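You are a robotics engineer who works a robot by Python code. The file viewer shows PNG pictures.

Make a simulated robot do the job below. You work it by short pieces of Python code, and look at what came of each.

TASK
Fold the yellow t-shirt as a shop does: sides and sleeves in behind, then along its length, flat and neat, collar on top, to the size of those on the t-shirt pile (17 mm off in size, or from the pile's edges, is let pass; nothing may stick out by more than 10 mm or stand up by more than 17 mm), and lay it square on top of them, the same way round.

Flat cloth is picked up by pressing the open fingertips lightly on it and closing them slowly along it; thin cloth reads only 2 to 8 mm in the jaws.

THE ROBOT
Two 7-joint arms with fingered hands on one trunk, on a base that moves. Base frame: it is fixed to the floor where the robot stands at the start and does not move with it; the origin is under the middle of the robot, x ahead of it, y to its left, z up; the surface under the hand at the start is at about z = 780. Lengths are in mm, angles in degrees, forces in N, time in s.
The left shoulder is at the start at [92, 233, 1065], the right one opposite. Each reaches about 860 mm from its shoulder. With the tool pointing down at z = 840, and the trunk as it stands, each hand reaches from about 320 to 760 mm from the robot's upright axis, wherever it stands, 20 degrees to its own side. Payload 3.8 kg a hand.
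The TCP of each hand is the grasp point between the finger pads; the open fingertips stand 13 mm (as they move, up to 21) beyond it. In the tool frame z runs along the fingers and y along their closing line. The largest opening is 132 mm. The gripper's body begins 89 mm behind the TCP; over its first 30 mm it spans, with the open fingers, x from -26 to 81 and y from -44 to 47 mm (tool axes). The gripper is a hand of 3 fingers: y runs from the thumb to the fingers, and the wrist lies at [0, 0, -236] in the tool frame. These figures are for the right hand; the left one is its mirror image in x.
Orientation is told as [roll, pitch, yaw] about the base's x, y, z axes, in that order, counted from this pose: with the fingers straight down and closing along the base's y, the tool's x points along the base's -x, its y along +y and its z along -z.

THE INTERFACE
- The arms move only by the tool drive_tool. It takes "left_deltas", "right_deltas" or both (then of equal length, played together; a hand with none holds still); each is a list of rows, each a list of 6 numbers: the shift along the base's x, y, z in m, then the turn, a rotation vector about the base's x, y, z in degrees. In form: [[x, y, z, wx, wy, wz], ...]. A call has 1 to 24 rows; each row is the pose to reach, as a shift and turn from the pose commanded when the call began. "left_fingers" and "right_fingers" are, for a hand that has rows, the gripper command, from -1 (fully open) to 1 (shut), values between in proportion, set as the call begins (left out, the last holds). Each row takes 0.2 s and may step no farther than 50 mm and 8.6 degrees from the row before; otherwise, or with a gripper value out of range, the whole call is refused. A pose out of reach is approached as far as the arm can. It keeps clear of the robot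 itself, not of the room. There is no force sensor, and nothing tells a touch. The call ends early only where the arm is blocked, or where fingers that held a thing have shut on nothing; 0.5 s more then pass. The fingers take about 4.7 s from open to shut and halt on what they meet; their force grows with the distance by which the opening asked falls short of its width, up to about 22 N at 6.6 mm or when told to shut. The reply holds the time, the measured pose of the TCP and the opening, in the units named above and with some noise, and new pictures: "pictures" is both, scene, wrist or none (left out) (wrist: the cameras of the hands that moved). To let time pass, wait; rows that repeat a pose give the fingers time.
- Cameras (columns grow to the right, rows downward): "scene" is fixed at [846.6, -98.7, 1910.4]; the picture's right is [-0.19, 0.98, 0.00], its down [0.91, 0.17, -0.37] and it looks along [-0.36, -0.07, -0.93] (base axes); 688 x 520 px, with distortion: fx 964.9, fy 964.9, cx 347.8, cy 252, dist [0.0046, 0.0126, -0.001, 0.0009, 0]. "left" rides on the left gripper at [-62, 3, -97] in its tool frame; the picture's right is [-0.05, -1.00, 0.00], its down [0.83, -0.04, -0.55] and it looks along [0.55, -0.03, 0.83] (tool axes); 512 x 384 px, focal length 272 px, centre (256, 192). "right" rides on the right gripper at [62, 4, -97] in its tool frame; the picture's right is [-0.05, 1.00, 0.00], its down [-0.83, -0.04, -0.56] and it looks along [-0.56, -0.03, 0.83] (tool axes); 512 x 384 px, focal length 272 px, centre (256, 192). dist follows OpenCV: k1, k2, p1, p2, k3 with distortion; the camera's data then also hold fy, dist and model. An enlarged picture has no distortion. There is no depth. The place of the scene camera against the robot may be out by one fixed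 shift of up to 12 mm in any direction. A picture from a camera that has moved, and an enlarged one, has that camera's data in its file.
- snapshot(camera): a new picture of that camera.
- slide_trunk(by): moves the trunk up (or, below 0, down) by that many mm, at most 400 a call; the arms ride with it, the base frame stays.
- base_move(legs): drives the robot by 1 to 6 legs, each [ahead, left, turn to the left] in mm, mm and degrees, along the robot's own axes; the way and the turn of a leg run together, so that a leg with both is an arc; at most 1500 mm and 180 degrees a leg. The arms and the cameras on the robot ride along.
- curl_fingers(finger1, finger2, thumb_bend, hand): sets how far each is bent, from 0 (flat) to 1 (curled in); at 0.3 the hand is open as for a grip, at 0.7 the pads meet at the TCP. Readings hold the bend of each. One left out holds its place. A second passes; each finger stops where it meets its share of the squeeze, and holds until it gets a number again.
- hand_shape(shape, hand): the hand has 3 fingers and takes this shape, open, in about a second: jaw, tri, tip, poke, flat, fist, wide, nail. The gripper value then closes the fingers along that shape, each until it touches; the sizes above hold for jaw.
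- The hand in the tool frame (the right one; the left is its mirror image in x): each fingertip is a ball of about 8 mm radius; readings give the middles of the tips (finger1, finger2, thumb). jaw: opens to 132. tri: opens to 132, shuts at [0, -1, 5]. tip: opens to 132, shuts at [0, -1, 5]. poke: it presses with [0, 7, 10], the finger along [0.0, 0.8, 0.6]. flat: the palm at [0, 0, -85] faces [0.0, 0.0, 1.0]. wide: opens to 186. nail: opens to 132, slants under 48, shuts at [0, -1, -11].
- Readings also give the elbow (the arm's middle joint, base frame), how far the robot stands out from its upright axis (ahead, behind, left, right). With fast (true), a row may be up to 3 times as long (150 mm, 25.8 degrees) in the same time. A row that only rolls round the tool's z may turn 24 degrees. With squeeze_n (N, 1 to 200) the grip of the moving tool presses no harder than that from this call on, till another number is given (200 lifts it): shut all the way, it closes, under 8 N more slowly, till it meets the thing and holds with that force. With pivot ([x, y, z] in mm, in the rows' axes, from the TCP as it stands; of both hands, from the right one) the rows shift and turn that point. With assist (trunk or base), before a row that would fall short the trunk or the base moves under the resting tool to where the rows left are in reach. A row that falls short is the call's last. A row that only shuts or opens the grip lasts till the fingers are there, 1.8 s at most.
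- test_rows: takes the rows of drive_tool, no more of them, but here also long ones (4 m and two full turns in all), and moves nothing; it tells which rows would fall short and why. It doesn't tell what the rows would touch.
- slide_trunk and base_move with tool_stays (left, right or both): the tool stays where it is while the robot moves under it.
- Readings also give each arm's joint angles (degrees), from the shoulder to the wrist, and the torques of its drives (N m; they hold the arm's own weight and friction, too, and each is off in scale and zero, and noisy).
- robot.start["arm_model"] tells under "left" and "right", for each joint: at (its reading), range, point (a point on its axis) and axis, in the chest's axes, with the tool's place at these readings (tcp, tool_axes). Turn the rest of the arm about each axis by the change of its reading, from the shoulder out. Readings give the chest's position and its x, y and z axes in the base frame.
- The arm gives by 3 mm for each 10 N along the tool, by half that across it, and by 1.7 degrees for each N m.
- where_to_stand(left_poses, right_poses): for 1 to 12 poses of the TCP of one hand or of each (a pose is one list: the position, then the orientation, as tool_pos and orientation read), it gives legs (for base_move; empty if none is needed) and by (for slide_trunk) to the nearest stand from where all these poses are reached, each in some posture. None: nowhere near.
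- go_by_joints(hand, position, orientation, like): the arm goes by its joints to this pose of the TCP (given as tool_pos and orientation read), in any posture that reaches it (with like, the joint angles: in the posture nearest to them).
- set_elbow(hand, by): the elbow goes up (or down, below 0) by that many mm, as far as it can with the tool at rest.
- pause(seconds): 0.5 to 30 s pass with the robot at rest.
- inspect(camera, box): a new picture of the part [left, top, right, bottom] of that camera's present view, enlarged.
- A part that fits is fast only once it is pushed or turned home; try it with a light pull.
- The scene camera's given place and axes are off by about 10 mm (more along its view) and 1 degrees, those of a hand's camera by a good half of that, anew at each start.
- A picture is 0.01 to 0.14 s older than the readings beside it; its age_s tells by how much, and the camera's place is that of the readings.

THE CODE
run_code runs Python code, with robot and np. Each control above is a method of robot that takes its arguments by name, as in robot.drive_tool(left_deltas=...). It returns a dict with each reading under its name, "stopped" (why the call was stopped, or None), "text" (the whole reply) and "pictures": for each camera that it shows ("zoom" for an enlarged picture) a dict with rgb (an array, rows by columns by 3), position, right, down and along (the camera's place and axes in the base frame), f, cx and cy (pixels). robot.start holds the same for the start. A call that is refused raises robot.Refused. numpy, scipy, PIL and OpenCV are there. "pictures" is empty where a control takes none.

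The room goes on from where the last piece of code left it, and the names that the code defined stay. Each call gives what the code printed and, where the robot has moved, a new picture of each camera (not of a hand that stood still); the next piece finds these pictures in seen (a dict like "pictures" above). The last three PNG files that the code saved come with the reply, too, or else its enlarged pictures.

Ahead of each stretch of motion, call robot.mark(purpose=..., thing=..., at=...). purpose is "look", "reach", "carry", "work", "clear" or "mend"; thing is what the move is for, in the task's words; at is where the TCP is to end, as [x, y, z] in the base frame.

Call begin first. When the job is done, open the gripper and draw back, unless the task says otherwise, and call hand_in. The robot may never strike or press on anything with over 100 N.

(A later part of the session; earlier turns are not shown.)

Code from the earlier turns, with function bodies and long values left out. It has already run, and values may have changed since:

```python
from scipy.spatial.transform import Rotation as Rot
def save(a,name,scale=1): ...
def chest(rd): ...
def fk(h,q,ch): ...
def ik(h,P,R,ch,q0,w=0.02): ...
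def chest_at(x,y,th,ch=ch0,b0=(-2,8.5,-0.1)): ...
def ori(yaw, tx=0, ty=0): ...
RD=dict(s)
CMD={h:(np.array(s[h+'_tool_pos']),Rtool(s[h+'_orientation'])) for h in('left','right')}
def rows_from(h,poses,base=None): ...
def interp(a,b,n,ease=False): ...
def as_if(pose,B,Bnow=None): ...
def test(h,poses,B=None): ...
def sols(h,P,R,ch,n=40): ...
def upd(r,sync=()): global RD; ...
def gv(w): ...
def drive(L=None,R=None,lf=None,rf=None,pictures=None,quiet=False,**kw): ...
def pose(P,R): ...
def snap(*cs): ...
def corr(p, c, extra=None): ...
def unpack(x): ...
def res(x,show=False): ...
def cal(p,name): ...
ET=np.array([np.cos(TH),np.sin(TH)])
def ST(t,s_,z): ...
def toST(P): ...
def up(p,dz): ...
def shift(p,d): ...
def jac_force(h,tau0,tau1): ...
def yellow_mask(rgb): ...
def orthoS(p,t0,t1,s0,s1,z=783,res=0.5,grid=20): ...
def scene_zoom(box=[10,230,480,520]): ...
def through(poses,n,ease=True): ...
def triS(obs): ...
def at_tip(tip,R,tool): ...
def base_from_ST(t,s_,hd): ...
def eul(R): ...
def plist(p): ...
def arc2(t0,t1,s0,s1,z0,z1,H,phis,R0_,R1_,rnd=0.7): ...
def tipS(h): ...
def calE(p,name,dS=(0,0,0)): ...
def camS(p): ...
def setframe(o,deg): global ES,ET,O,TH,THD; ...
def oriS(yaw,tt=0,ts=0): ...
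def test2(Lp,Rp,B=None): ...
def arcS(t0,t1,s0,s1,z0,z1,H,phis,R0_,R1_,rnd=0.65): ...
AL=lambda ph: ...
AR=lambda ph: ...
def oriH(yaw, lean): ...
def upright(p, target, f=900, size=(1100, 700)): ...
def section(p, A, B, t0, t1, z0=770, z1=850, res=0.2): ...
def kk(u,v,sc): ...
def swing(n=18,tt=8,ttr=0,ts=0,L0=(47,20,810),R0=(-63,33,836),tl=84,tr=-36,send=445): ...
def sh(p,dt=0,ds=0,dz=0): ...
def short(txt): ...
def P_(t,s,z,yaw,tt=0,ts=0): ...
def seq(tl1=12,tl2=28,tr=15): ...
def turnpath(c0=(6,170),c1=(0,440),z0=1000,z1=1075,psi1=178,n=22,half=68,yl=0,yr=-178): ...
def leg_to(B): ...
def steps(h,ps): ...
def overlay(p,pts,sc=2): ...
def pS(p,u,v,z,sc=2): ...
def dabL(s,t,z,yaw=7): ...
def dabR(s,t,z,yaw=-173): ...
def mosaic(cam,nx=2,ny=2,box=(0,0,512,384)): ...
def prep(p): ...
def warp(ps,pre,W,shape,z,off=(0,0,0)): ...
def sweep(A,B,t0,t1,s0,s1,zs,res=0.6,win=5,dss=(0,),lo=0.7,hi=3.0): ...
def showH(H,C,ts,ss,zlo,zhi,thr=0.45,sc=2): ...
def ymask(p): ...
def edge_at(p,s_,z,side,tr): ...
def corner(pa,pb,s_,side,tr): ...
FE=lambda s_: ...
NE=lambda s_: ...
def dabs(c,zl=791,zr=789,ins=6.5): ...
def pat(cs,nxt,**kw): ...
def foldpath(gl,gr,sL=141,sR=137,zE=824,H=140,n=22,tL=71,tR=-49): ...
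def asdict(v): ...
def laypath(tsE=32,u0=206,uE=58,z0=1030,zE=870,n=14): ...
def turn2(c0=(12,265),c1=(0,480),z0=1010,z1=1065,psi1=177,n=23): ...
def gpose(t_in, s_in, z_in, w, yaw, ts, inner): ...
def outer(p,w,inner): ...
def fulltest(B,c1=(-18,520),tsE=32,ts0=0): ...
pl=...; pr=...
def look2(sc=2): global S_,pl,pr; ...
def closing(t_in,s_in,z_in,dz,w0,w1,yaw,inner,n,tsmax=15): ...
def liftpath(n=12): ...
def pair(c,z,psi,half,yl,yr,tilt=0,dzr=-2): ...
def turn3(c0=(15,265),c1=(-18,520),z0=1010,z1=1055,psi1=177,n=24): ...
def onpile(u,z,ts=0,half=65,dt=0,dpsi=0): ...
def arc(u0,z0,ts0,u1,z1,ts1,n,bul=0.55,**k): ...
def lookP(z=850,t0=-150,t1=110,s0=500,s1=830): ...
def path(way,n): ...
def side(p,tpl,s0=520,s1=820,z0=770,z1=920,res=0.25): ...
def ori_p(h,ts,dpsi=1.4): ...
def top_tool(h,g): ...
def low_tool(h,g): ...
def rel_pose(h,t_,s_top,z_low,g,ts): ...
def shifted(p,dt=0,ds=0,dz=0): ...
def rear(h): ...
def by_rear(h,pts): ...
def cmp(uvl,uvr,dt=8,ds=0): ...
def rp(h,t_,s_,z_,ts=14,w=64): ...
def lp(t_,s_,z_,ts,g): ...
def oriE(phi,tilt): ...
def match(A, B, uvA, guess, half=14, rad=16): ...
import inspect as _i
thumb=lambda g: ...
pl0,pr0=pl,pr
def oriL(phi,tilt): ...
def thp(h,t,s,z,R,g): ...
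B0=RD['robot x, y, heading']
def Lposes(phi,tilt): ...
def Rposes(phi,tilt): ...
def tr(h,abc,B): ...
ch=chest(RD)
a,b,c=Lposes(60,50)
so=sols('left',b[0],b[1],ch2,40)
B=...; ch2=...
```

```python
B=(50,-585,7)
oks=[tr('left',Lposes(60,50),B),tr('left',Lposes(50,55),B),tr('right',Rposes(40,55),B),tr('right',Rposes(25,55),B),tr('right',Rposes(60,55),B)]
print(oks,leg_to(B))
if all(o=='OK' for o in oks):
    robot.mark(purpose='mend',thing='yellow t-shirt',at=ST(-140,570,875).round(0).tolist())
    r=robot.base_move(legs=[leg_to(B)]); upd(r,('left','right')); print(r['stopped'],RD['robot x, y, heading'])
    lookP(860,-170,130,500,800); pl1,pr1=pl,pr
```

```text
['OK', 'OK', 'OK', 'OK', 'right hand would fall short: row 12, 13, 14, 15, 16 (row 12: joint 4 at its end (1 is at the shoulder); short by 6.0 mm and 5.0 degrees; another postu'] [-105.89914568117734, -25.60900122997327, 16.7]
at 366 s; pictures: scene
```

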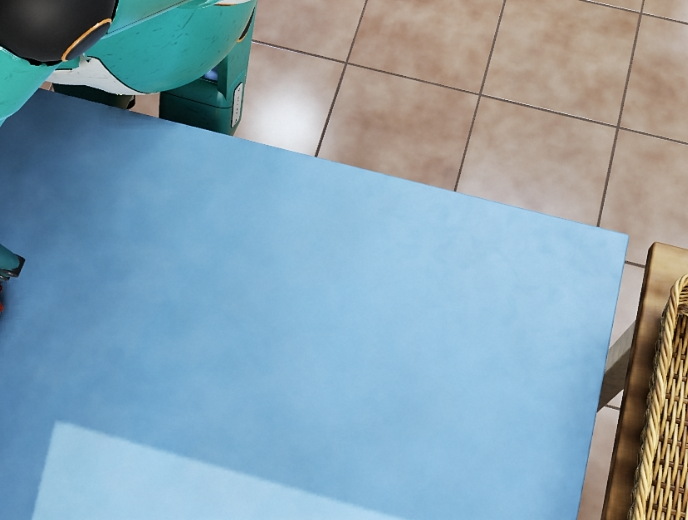

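```python
for B in [(30,-585,5),(15,-585,5),(0,-585,5)]:
    oks=[tr('left',Lposes(60,50),B),tr('left',Lposes(50,55),B),tr('right',Rposes(40,55),B),tr('right',Rposes(25,55),B),tr('right',Rposes(60,55),B)]
    print(B,[o[:60] for o in oks],leg_to(B))
    if all(o=='OK' for o in oks): break
if all(o=='OK' for o in oks):
    robot.mark(purpose='mend',thing='yellow t-shirt',at=ST(-140,570,875).round(0).tolist())
    r=robot.base_move(legs=[leg_to(B)]); upd(r,('left','right')); print(r['stopped'],RD['robot x, y, heading'])
    lookP(860,-170,130,500,800); pl1,pr1=pl,pr
```

```text
(30, -585, 5) ['OK', 'OK', 'OK', 'OK', 'OK'] [-125.61321506295442, -28.978788821273323, 14.7]
None [28.1, -603.5, 5.1]
[[-227.4, 496.4, 896.9], [-203.8, 491.5, 895.9], [-228.8, 434.6, 889.5]] [[-193.1, 628.0, 951.8], [-170.6, 622.3, 952.4], [-165.8, 684.7, 951.8]]
cams [-286.  472.  991.] [-239.  667. 1061.]
at 368 s; pictures: scene, right, left, b.png, c.png, a.png
```

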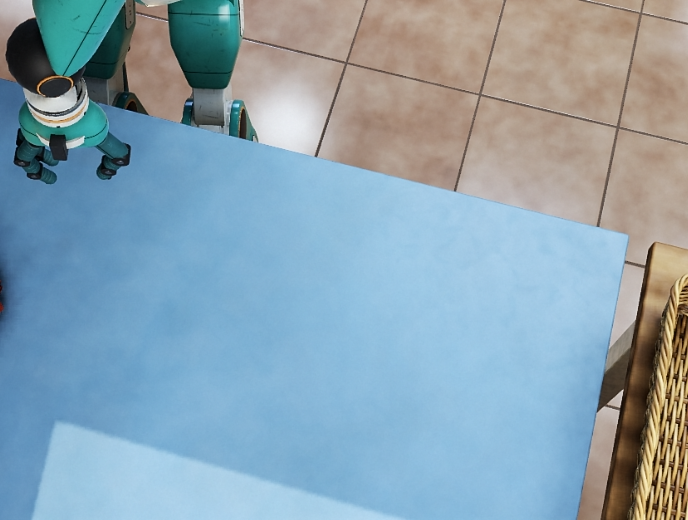

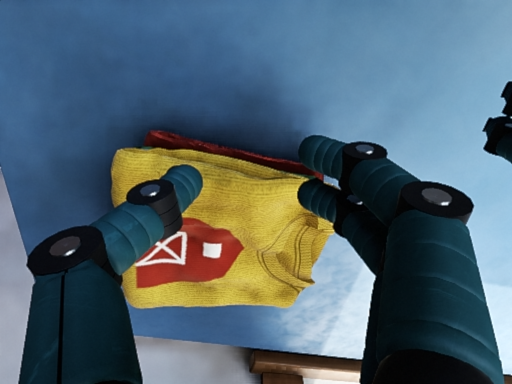

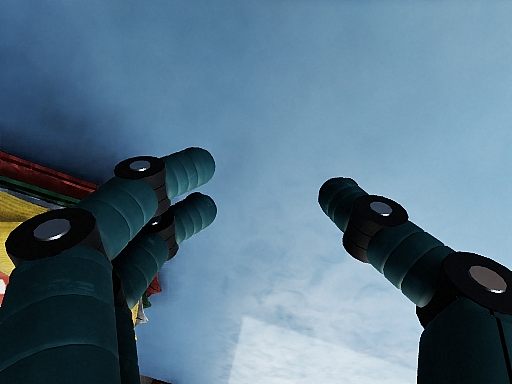

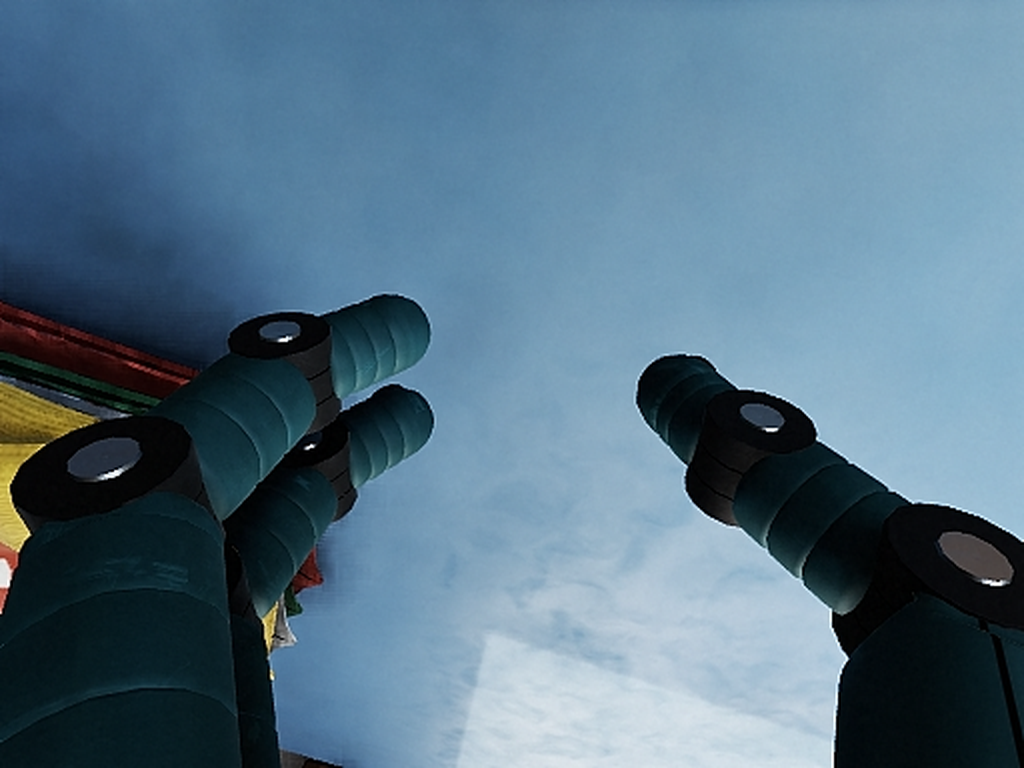

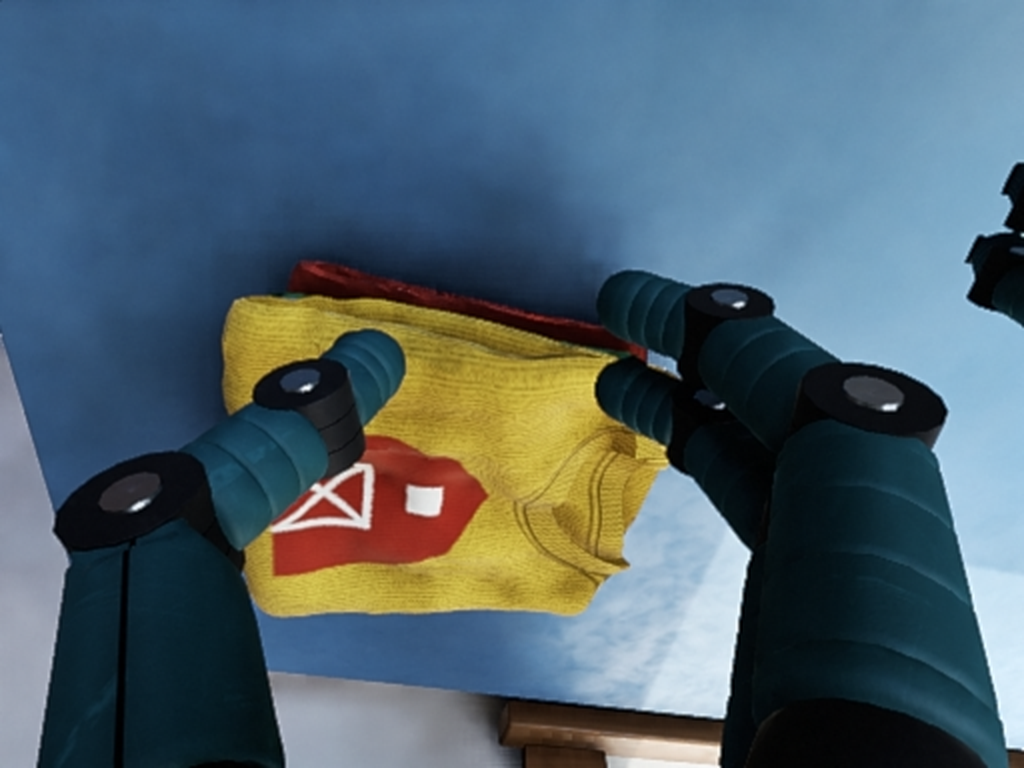

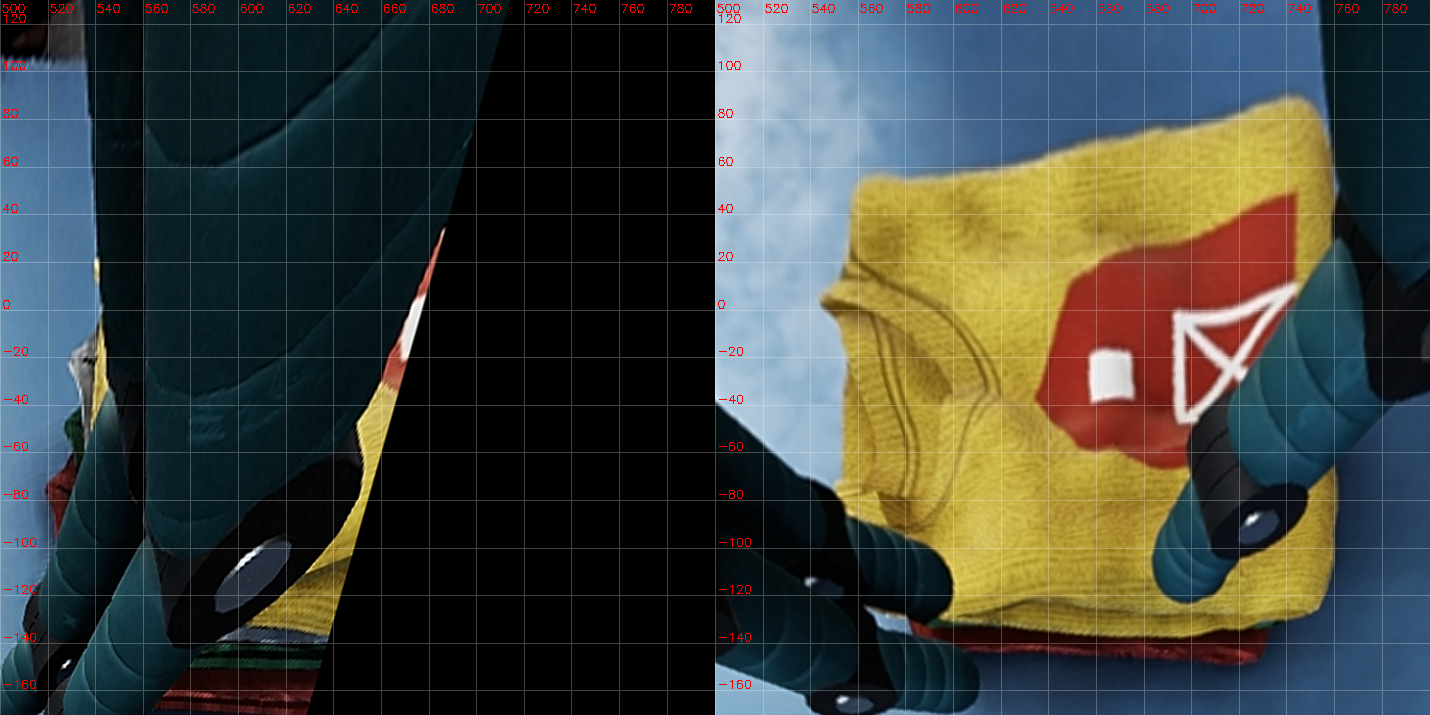

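```python
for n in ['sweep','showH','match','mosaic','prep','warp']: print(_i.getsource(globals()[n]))
z=robot.inspect(camera='right',box=[100,125,345,315])['pictures']['zoom']; save(z['rgb'],'a.png',2.2); zr1=cal(z,'right')
print('print far corner',triS([(pr0,*kk(514,476,2)),(pr1,*kk(274,575,2))]))
print('X corner far-front',triS([(pr0,*kk(510,417,2)),(pr1,*kk(273,530,2))]))
```

```text
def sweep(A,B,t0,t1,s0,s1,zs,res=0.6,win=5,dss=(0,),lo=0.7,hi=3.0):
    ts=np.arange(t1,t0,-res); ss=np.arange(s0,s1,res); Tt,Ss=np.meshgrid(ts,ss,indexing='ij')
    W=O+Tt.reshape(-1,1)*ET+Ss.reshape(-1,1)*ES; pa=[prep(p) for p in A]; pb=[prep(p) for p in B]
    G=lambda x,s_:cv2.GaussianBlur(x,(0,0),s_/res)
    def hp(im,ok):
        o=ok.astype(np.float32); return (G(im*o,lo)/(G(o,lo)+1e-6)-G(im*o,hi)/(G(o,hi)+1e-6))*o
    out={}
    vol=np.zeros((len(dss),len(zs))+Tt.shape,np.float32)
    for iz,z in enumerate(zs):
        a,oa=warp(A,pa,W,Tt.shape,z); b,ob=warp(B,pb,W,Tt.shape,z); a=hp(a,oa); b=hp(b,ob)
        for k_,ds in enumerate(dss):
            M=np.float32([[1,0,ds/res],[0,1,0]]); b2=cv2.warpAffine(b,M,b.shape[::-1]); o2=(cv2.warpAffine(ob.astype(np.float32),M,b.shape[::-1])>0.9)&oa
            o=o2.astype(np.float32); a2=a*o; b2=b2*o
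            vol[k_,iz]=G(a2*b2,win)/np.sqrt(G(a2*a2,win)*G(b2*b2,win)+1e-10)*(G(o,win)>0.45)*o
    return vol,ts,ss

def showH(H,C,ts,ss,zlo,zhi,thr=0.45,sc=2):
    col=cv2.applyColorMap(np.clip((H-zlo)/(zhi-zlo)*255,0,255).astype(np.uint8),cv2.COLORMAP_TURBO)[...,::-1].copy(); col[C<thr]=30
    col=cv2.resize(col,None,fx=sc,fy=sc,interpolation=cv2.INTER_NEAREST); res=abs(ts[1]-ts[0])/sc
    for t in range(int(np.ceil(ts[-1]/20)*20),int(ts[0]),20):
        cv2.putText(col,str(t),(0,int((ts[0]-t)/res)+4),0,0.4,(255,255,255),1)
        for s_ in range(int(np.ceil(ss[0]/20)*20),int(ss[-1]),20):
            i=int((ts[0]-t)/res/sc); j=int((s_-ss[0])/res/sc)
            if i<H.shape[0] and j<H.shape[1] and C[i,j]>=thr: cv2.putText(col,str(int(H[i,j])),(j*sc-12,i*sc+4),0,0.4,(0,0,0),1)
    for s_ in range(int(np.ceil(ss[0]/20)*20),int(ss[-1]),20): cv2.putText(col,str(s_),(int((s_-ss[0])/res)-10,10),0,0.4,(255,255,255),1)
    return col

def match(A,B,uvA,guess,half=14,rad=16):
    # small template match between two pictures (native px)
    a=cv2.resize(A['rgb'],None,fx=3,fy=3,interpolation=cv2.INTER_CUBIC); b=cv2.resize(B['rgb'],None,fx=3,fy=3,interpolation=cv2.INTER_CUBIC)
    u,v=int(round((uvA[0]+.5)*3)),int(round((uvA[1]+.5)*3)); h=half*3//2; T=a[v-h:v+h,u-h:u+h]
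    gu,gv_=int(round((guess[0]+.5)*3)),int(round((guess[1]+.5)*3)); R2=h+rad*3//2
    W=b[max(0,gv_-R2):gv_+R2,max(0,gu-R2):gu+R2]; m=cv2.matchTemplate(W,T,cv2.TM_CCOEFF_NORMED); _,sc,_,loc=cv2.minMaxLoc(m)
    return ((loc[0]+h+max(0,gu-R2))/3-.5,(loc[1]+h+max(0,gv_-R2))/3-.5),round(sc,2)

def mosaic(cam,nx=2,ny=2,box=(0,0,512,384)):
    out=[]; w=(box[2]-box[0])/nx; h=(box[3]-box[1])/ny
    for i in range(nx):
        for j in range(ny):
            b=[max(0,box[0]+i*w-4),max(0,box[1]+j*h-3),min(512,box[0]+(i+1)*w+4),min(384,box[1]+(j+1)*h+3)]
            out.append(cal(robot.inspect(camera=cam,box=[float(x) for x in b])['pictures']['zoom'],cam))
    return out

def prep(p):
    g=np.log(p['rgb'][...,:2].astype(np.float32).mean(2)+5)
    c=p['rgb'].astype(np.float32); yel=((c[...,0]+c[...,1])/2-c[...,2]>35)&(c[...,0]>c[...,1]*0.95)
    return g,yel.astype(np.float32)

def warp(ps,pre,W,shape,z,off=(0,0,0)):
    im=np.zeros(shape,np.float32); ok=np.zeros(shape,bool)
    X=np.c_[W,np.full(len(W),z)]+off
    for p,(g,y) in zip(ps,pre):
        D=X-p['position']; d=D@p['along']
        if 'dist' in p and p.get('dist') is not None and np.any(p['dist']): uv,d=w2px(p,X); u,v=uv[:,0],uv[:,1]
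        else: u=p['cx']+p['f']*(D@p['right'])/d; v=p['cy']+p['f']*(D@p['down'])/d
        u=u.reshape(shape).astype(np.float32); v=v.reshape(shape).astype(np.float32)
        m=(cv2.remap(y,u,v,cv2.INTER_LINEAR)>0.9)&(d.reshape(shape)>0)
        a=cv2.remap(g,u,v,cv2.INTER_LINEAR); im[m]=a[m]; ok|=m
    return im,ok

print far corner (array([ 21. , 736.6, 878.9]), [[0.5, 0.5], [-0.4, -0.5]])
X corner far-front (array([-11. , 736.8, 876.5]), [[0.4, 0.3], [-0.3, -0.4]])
at 368 s; pictures: a.png
```

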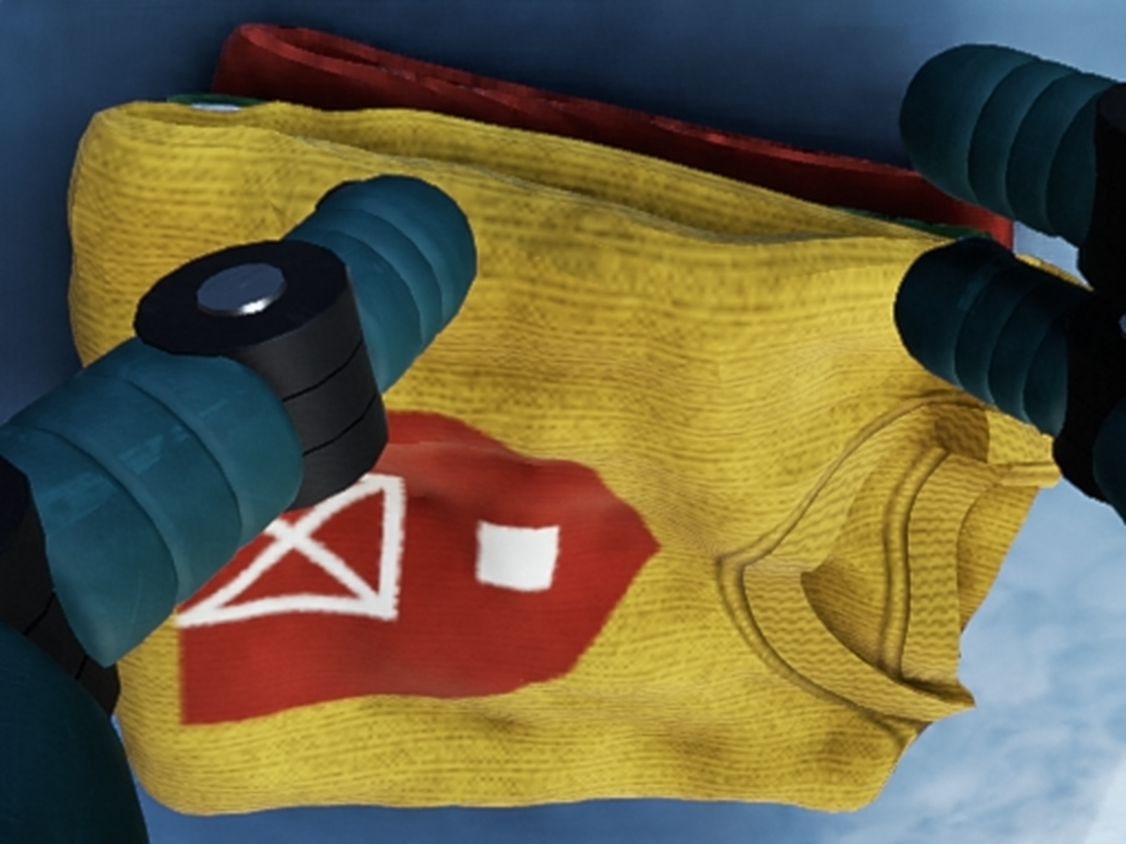

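```python
M1=mosaic('right',2,2,(100,125,345,315))
zs=np.arange(840,892,1.0)
vol,ts_,ss_=sweep([pr0],M1,-145,85,530,780,zs,res=0.7,win=6,dss=(-1,0,1))
for k in range(3): print(k,vol[k].max(0).mean())
k=int(np.argmax([vol[k].max(0).mean() for k in range(3)])); H=zs[vol[k].argmax(0)]; C=vol[k].max(0)
save(showH(H,C,ts_,ss_,845,885,thr=0.35,sc=3),'a.png')
```

```text
0 0.13864335
1 0.15302525
2 0.17987716
at 368 s; pictures: a.png
```

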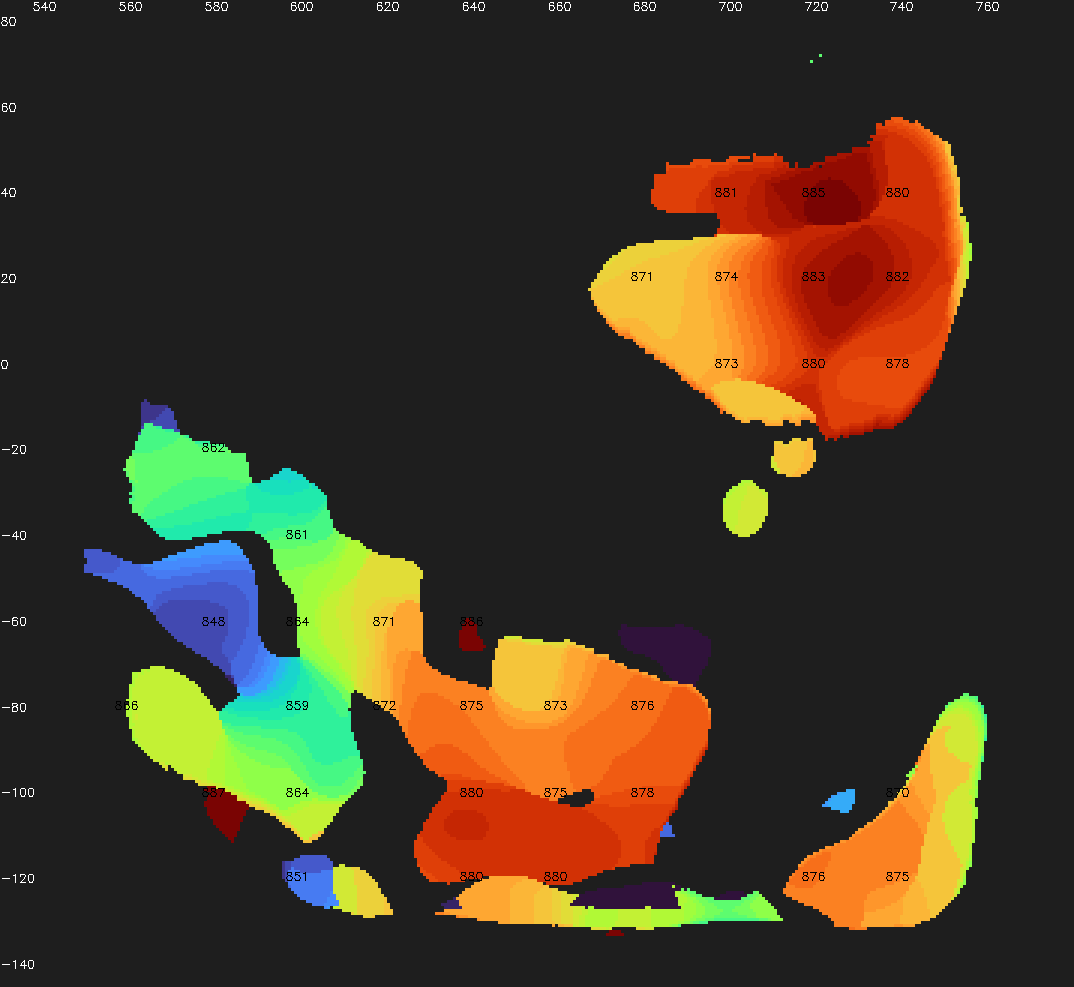

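```python
aL,bL,cL=Lposes(60,50); aR,bR,cR=Rposes(40,55)
aL=sh(aL,-9,-5,2)
Lp=through([CMD['left'],sh(aL,-25,-25,15),aL],14); Rp=through([CMD['right'],sh(aR,-12,5,45),aR],14)
tx=test2(Lp,Rp); print(steps('left',Lp),steps('right',Rp),tx)
if 'every row' in tx and steps('left',Lp)[1]<8.6 and steps('right',Rp)[1]<8.6:
    robot.mark(purpose='reach',thing='yellow t-shirt',at=aL[0].round(0).tolist())
    drive(L=Lp,R=Rp)
    look2(); pl2,pr2=pl,pr
    U=upright(pl,ST(-110,590,860),f=900,size=(1200,800)); save(U['rgb'],'a.png')
```

```text
(np.float64(18.457933851600064), np.float64(6.2034608830746025)) (np.float64(22.255133790364706), np.float64(7.511084639334429)) left hand would fall short: row 4, 5, 6, 7, 8, 9, 10, 11, 12, 13, 14 (row 4: joint 3, 7 at its end (1 is at the shoulder); short by 1.0 mm and 3.0 degrees; another posture of the arm reaches the last pose; with assist the robot looks for a place from which the rows are in reach)
at 368 s; pictures: scene
```

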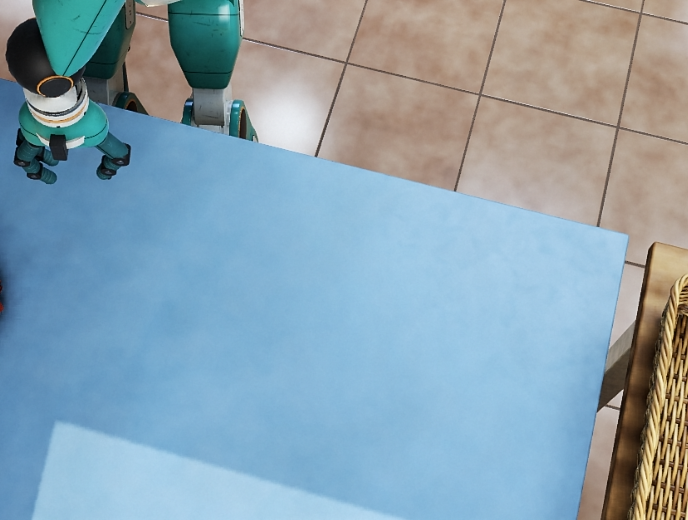

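```python
best=None
for name,way in [('tiltfirst',[pose(ST(-205,500,905),oriL(20,35)),pose(ST(-165,548,895),oriL(45,50))]),
                 ('tiltfirst2',[pose(ST(-200,505,910),oriL(10,35)),pose(ST(-165,548,897),oriL(40,52))]),
                 ('up35',[up(aL,30)]),
                 ('mid',[pose(ST(-185,525,905),oriL(35,40))])]:
    Lp=through([CMD['left']]+way+[aL],16); Rp=through([CMD['right'],sh(aR,-12,5,45),aR],16)
    tx=test2(Lp,Rp); print(name,steps('left',Lp),tx[:200])
    if 'every row' in tx and steps('left',Lp)[1]<8.6 and best is None: best=(Lp,Rp)
if best:
    robot.mark(purpose='reach',thing='yellow t-shirt',at=aL[0].round(0).tolist())
    drive(L=best[0],R=best[1])
    look2(); pl2,pr2=pl,pr
    U=upright(pl,ST(-110,590,860),f=900,size=(1200,800)); save(U['rgb'],'a.png')
```

```text
tiltfirst (np.float64(11.86864078278204), np.float64(5.798884823665149)) every row is in reach
tiltfirst2 (np.float64(10.540469309362107), np.float64(6.313763469194985)) every row is in reach
up35 (np.float64(17.914326640086074), np.float64(5.238333988417916)) every row is in reach
mid (np.float64(10.623153256124898), np.float64(5.329163826645391)) every row is in reach
left t 372.8 pos [501.1, -628.4, 889.2] err [ 0.2  0.5 -0.7] ori [49.9, 0.0, -121.0] w 44.2 tips [[-11.6, 29.8, 5.2], [12.5, 29.7, 6.2], [-0.2, -31.4, 3.9]] 
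   q [143.2, 29.8, -128.5, 127.7, 18.3, -50.3, 136.1] tau [8.38, 6.0, 3.46, 0.52, -0.32, -0.28, 0.0]
right t 372.8 pos [492.4, -811.3, 868.7] err [ 1.2  0.9 -0.5] ori [55.1, -0.1, -41.1] w 44.2 tips [[11.9, 30.0, 4.9], [-11.3, 29.9, 4.3], [-0.2, -31.7, 4.7]] 
   q [4.1, 75.6, 3.4, 132.3, 73.4, -33.6, -4.9] tau [4.26, 13.73, 5.52, 2.25, 0.06, 0.73, 0.02]
[[-124.7, 593.6, 908.6], [-112.1, 573.0, 907.9], [-154.1, 563.5, 862.7]] [[-139.8, 731.1, 890.5], [-122.3, 746.4, 890.8], [-153.2, 766.1, 840.0]]
at 373 s; pictures: scene, right, left, b.png, c.png, a.png
```

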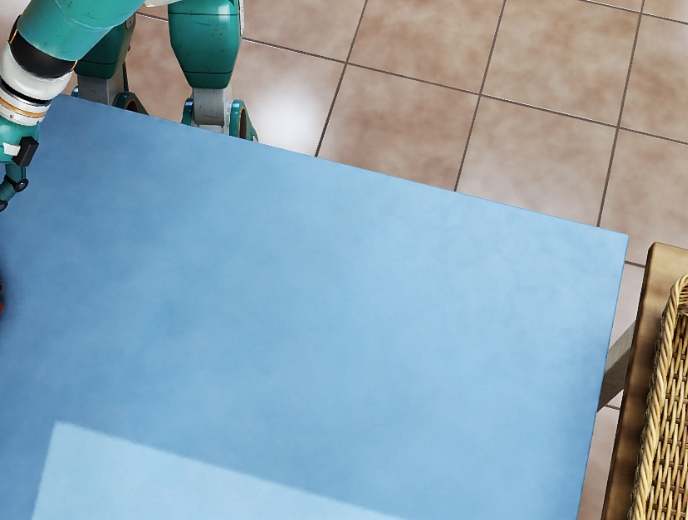

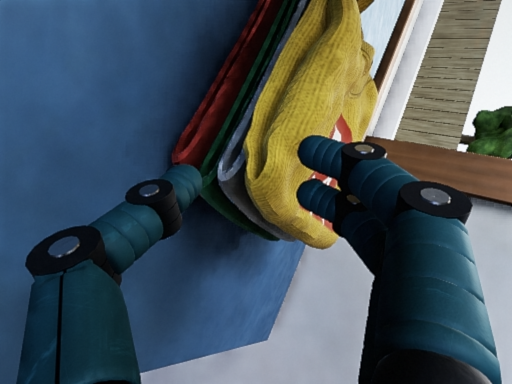

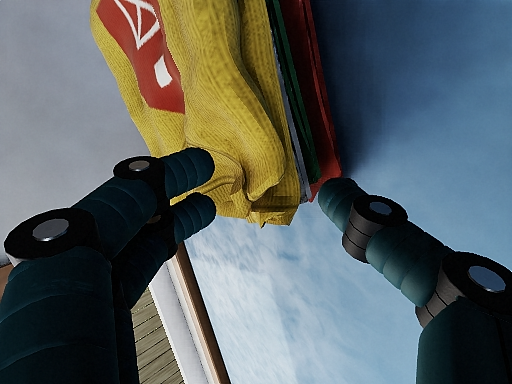

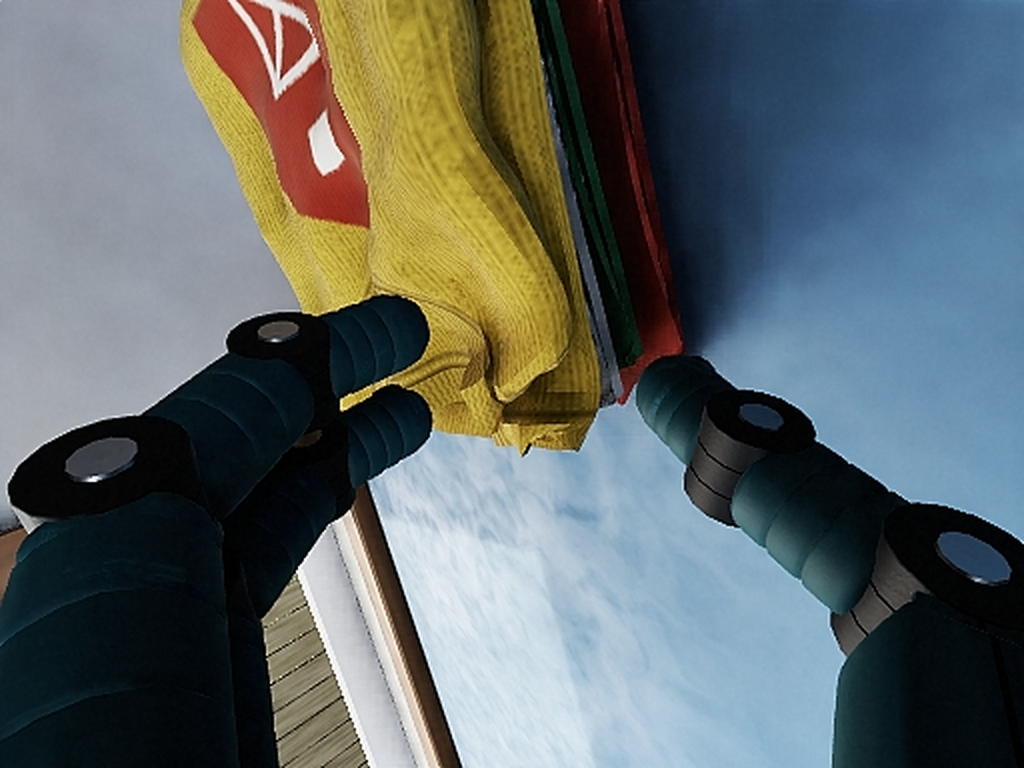

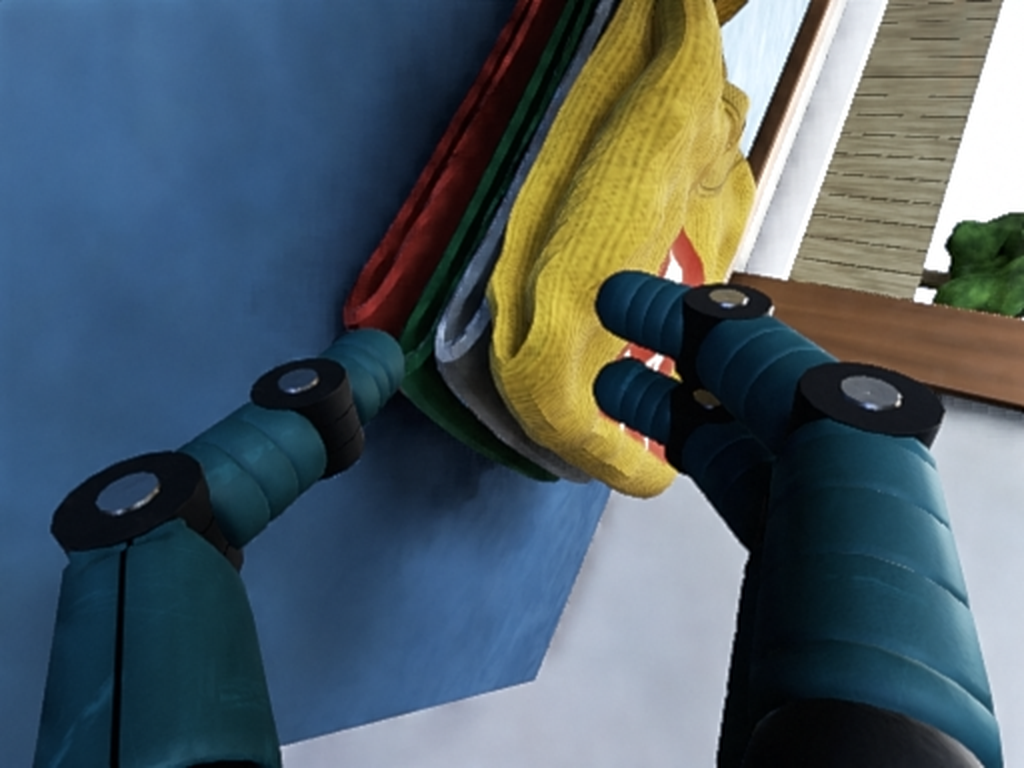

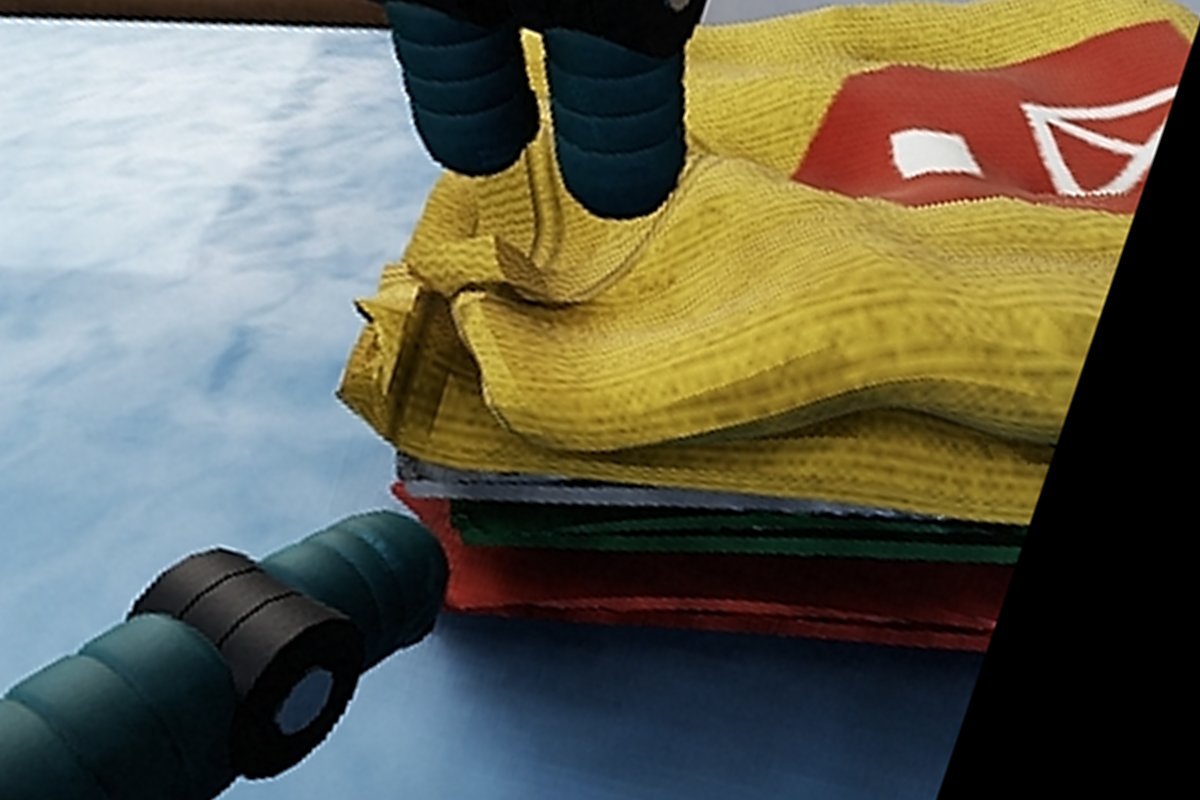

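```python
z=robot.inspect(camera='left',box=[205,110,345,240])['pictures']['zoom']; zl2=cal(z,'left')
U=upright(zl2,ST(-112,585,855),f=1500,size=(1200,800)); save(U['rgb'],'a.png'); UL=U
z=robot.inspect(camera='right',box=[195,70,335,230])['pictures']['zoom']; zr2=cal(z,'right')
U=upright(zr2,ST(-120,735,852),f=1500,size=(1200,800)); save(U['rgb'],'b.png'); UR=U
print(np.r_[toST(pl['position']),pl['position'][2]].round(0),np.r_[toST(pr['position']),pr['position'][2]].round(0))
print('shoulder corner',triS([(pl0,*kk(400,176,2)),(pl2,*kk(556,368,2))]))
print('shoulder neck end',triS([(pl0,*kk(452,303,2)),(pl2,*kk(498,398,2))]))
print('red hem corner',triS([(pl0,*kk(533,186,2)),(pl2,*kk(685,350,2))]))
```

```text
[-228.  595.  956.] [-249.  776.  932.]
shoulder corner (array([-120.7,  573.2,  868.9]), [[2.2, -1.5], [-1.9, -1.4]])
shoulder neck end (array([-89.8, 564.4, 868. ]), [[0.5, -0.3], [-0.4, -0.3]])
red hem corner (array([-99.3, 554. , 787.4]), [[-0.7, 0.5], [0.6, 0.6]])
at 373 s; pictures: a.png, b.png
```

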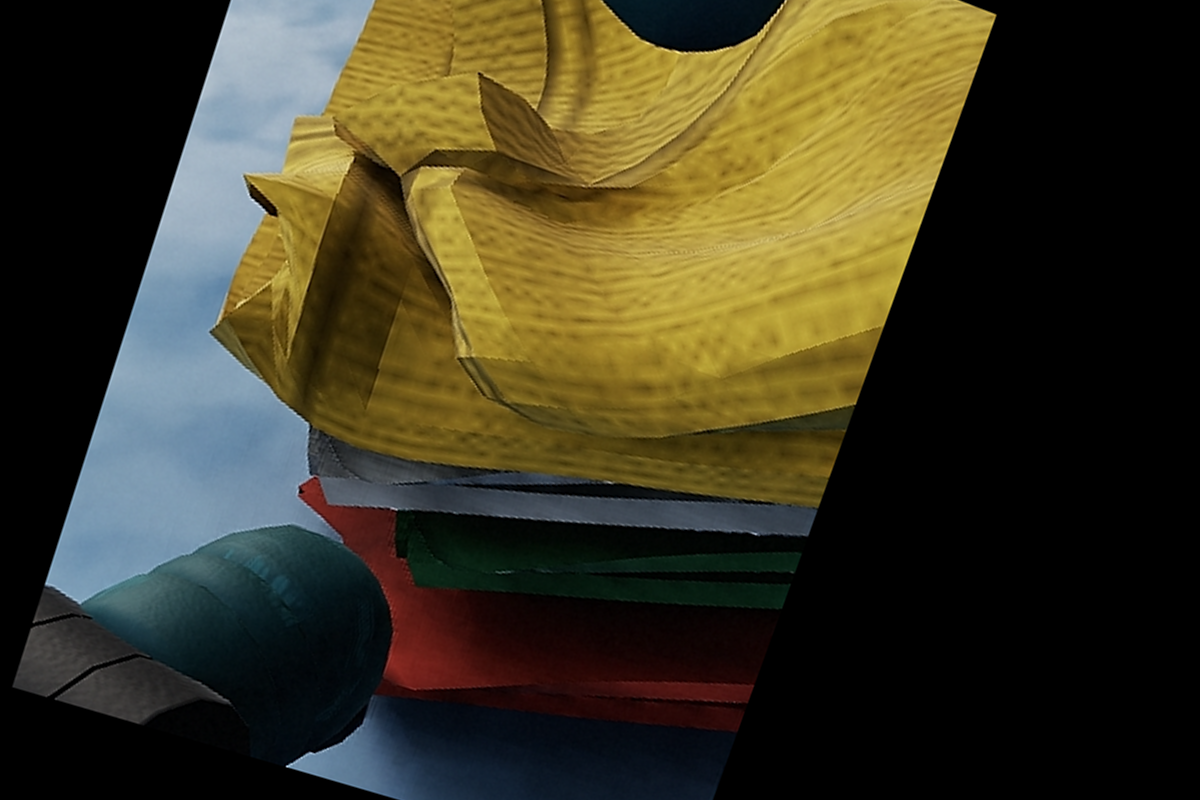

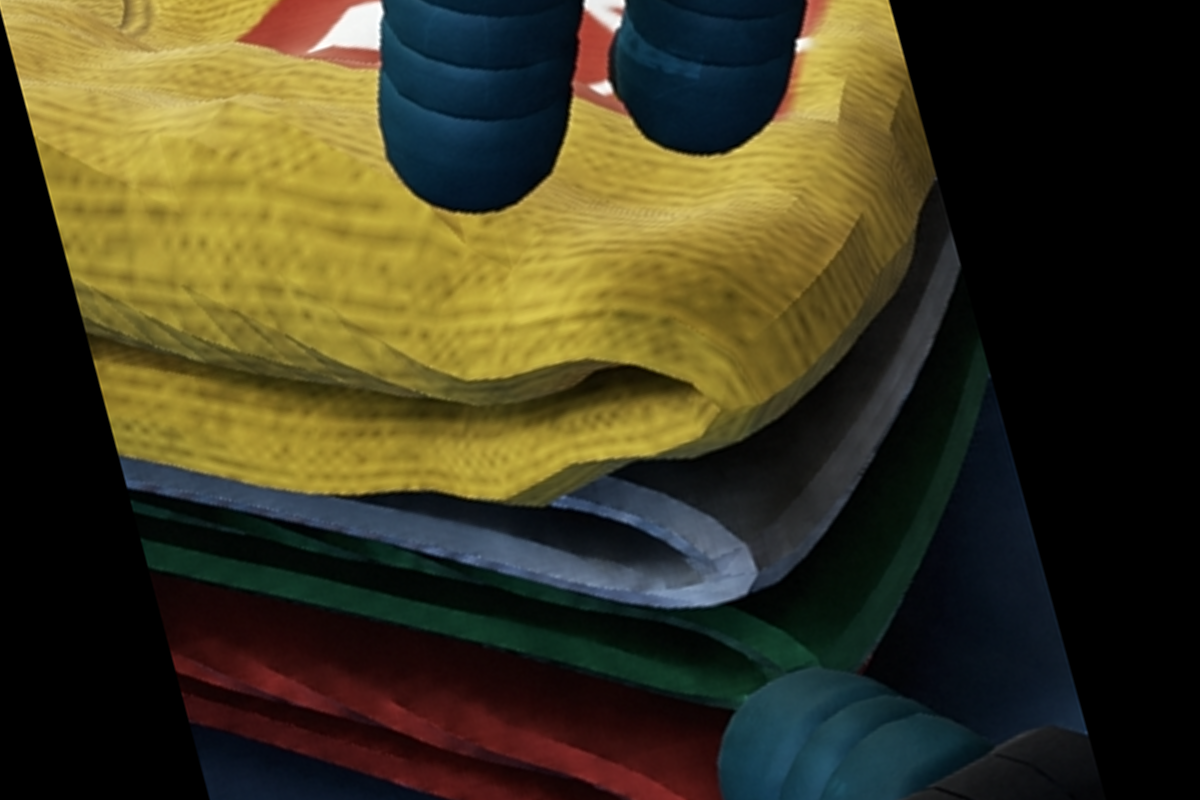

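```python
def onT(p,u,v,t):
    C=np.array(p['position']); D=p['along']+(u-p['cx'])/p['f']*p['right']+(v-p['cy'])/p['f']*p['down']
    k=(t-toST(C)[0])/(D[:2]@ET); X=C+k*D; return np.r_[toST(X),X[2]].round(1)
print('top edge bottom silhouette:',[onT(UL,u,v,t).tolist() for u,v,t in [(462,358,-116),(490,400,-120),(560,428,-122),(640,437,-122),(750,425,-123),(850,408,-123)]])
print('lower edge silhouette:',[onT(UL,u,v,t).tolist() for u,v,t in [(310,425,-110),(400,460,-114),(520,473,-116),(650,483,-118),(820,505,-121)]])
print('white edge:',[onT(UL,u,v,t).tolist() for u,v,t in [(325,490,-108),(520,505,-108),(800,520,-109)]])
print('curl',triS([(pl0,*kk(522,226,2)),(UL,213,331)]),triS([(pl0,*kk(519,285,2)),(UL,245,176)]))
print('collar tip',triS([(pl0,*kk(502,347,2)),(UL,334,120)]))
print('R: lower edge',[onT(UR,u,v,t).tolist() for u,v,t in [(125,455,-131),(300,492,-131),(510,503,-131),(620,462,-130),(735,408,-129)]])
print('R: top edge',[onT(UR,u,v,t).tolist() for u,v,t in [(100,320,-127),(300,378,-129),(470,395,-130),(600,362,-130)]])
print('R: white',[onT(UR,u,v,t).tolist() for u,v,t in [(130,475,-116),(400,540,-116),(700,600,-116),(755,570,-116),(610,480,-114)]])
save(np.vstack([overlay(UL,[(-130,590,850),(-112,597,858)],1)[150:700],overlay(UR,[(-135,752,845),(-118,730,850)],1)[250:750]]),'a.png')
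```

```text
top edge bottom silhouette: [[-116.0, 571.8, 862.9], [-120.0, 575.1, 861.2], [-122.0, 582.0, 859.9], [-122.0, 589.7, 859.3], [-123.0, 599.9, 862.5], [-123.0, 608.9, 865.3]]
lower edge silhouette: [[-110.0, 553.4, 847.4], [-114.0, 563.9, 846.8], [-116.0, 577.0, 847.8], [-118.0, 590.6, 849.4], [-121.0, 607.6, 850.7]]
white edge: [[-108.0, 553.1, 835.6], [-108.0, 575.5, 835.1], [-109.0, 607.1, 836.4]]
curl (array([-108.7,  546.4,  860.2]), [[3.5, -2.6], [17.6, -10.3]]) (array([-97. , 546.9, 870.7]), [[1.0, -0.6], [4.5, -2.7]])
collar tip (array([-77.5, 551.7, 866.4]), [[1.2, -0.8], [5.3, -3.5]])
R: lower edge [[-131.0, 683.0, 841.8], [-131.0, 704.6, 841.3], [-131.0, 728.8, 844.8], [-130.0, 740.2, 851.4], [-129.0, 751.3, 859.1]]
R: top edge [[-127.0, 680.0, 856.3], [-129.0, 705.0, 854.4], [-130.0, 724.6, 856.3], [-130.0, 738.2, 862.4]]
R: white [[-116.0, 671.4, 827.4], [-116.0, 708.4, 825.4], [-116.0, 745.7, 825.1], [-116.0, 751.8, 830.8], [-114.0, 734.3, 838.0]]
at 373 s; pictures: a.png
```

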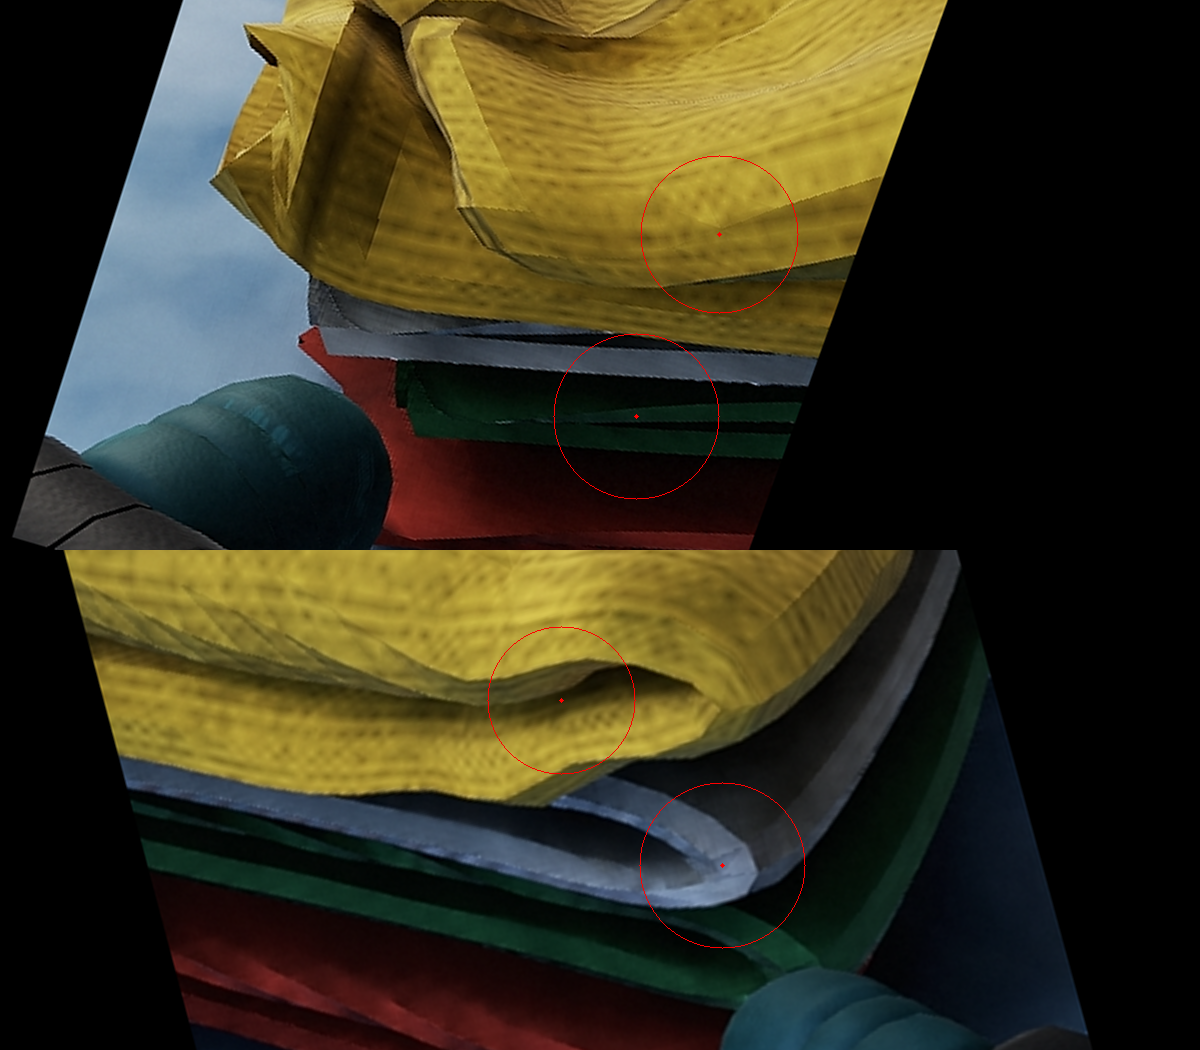

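```python
U9=upright(pl2,ST(-110,590,860),f=900,size=(1200,800))
print('arch',[onT(U9,u,v,t).tolist() for u,v,t in [(820,408,-123),(910,392,-123),(1000,410,-124),(1055,440,-124)]])
print('lower',[onT(U9,u,v,t).tolist() for u,v,t in [(820,505,-122),(910,517,-123),(1025,525,-125)]])
RL=oriL(60,50); gL=60.8
wayL=[thp('left',*q,RL,gL) for q in [(-146,612,861),(-134,626,861),(-121,628,861.5),(-108,628,862.5)]]
Lp=through([CMD['left']]+wayL,13)
wayR=[thp('right',*q[:3],oriE(q[3],55),gL) for q in [(-133,765,844,36),(-117,756,847,32),(-115,743,849.5,30),(-115,730,852,30)]]
Rp=through([CMD['right']]+wayR,13)
tx=test2(Lp,Rp); print(steps('left',Lp),steps('right',Rp),tx)
```

```text
arch [[-123.0, 623.4, 870.1], [-123.0, 635.9, 873.6], [-124.0, 649.2, 871.4], [-124.0, 658.9, 865.9]]
lower [[-122.0, 626.8, 848.6], [-123.0, 641.5, 847.5], [-125.0, 659.2, 848.5]]
(np.float64(9.405695922154527), np.float64(7.771918792192285e-15)) (np.float64(6.060937709340293), np.float64(1.1941947232674377)) every row is in reach
at 373 s; pictures: scene
```

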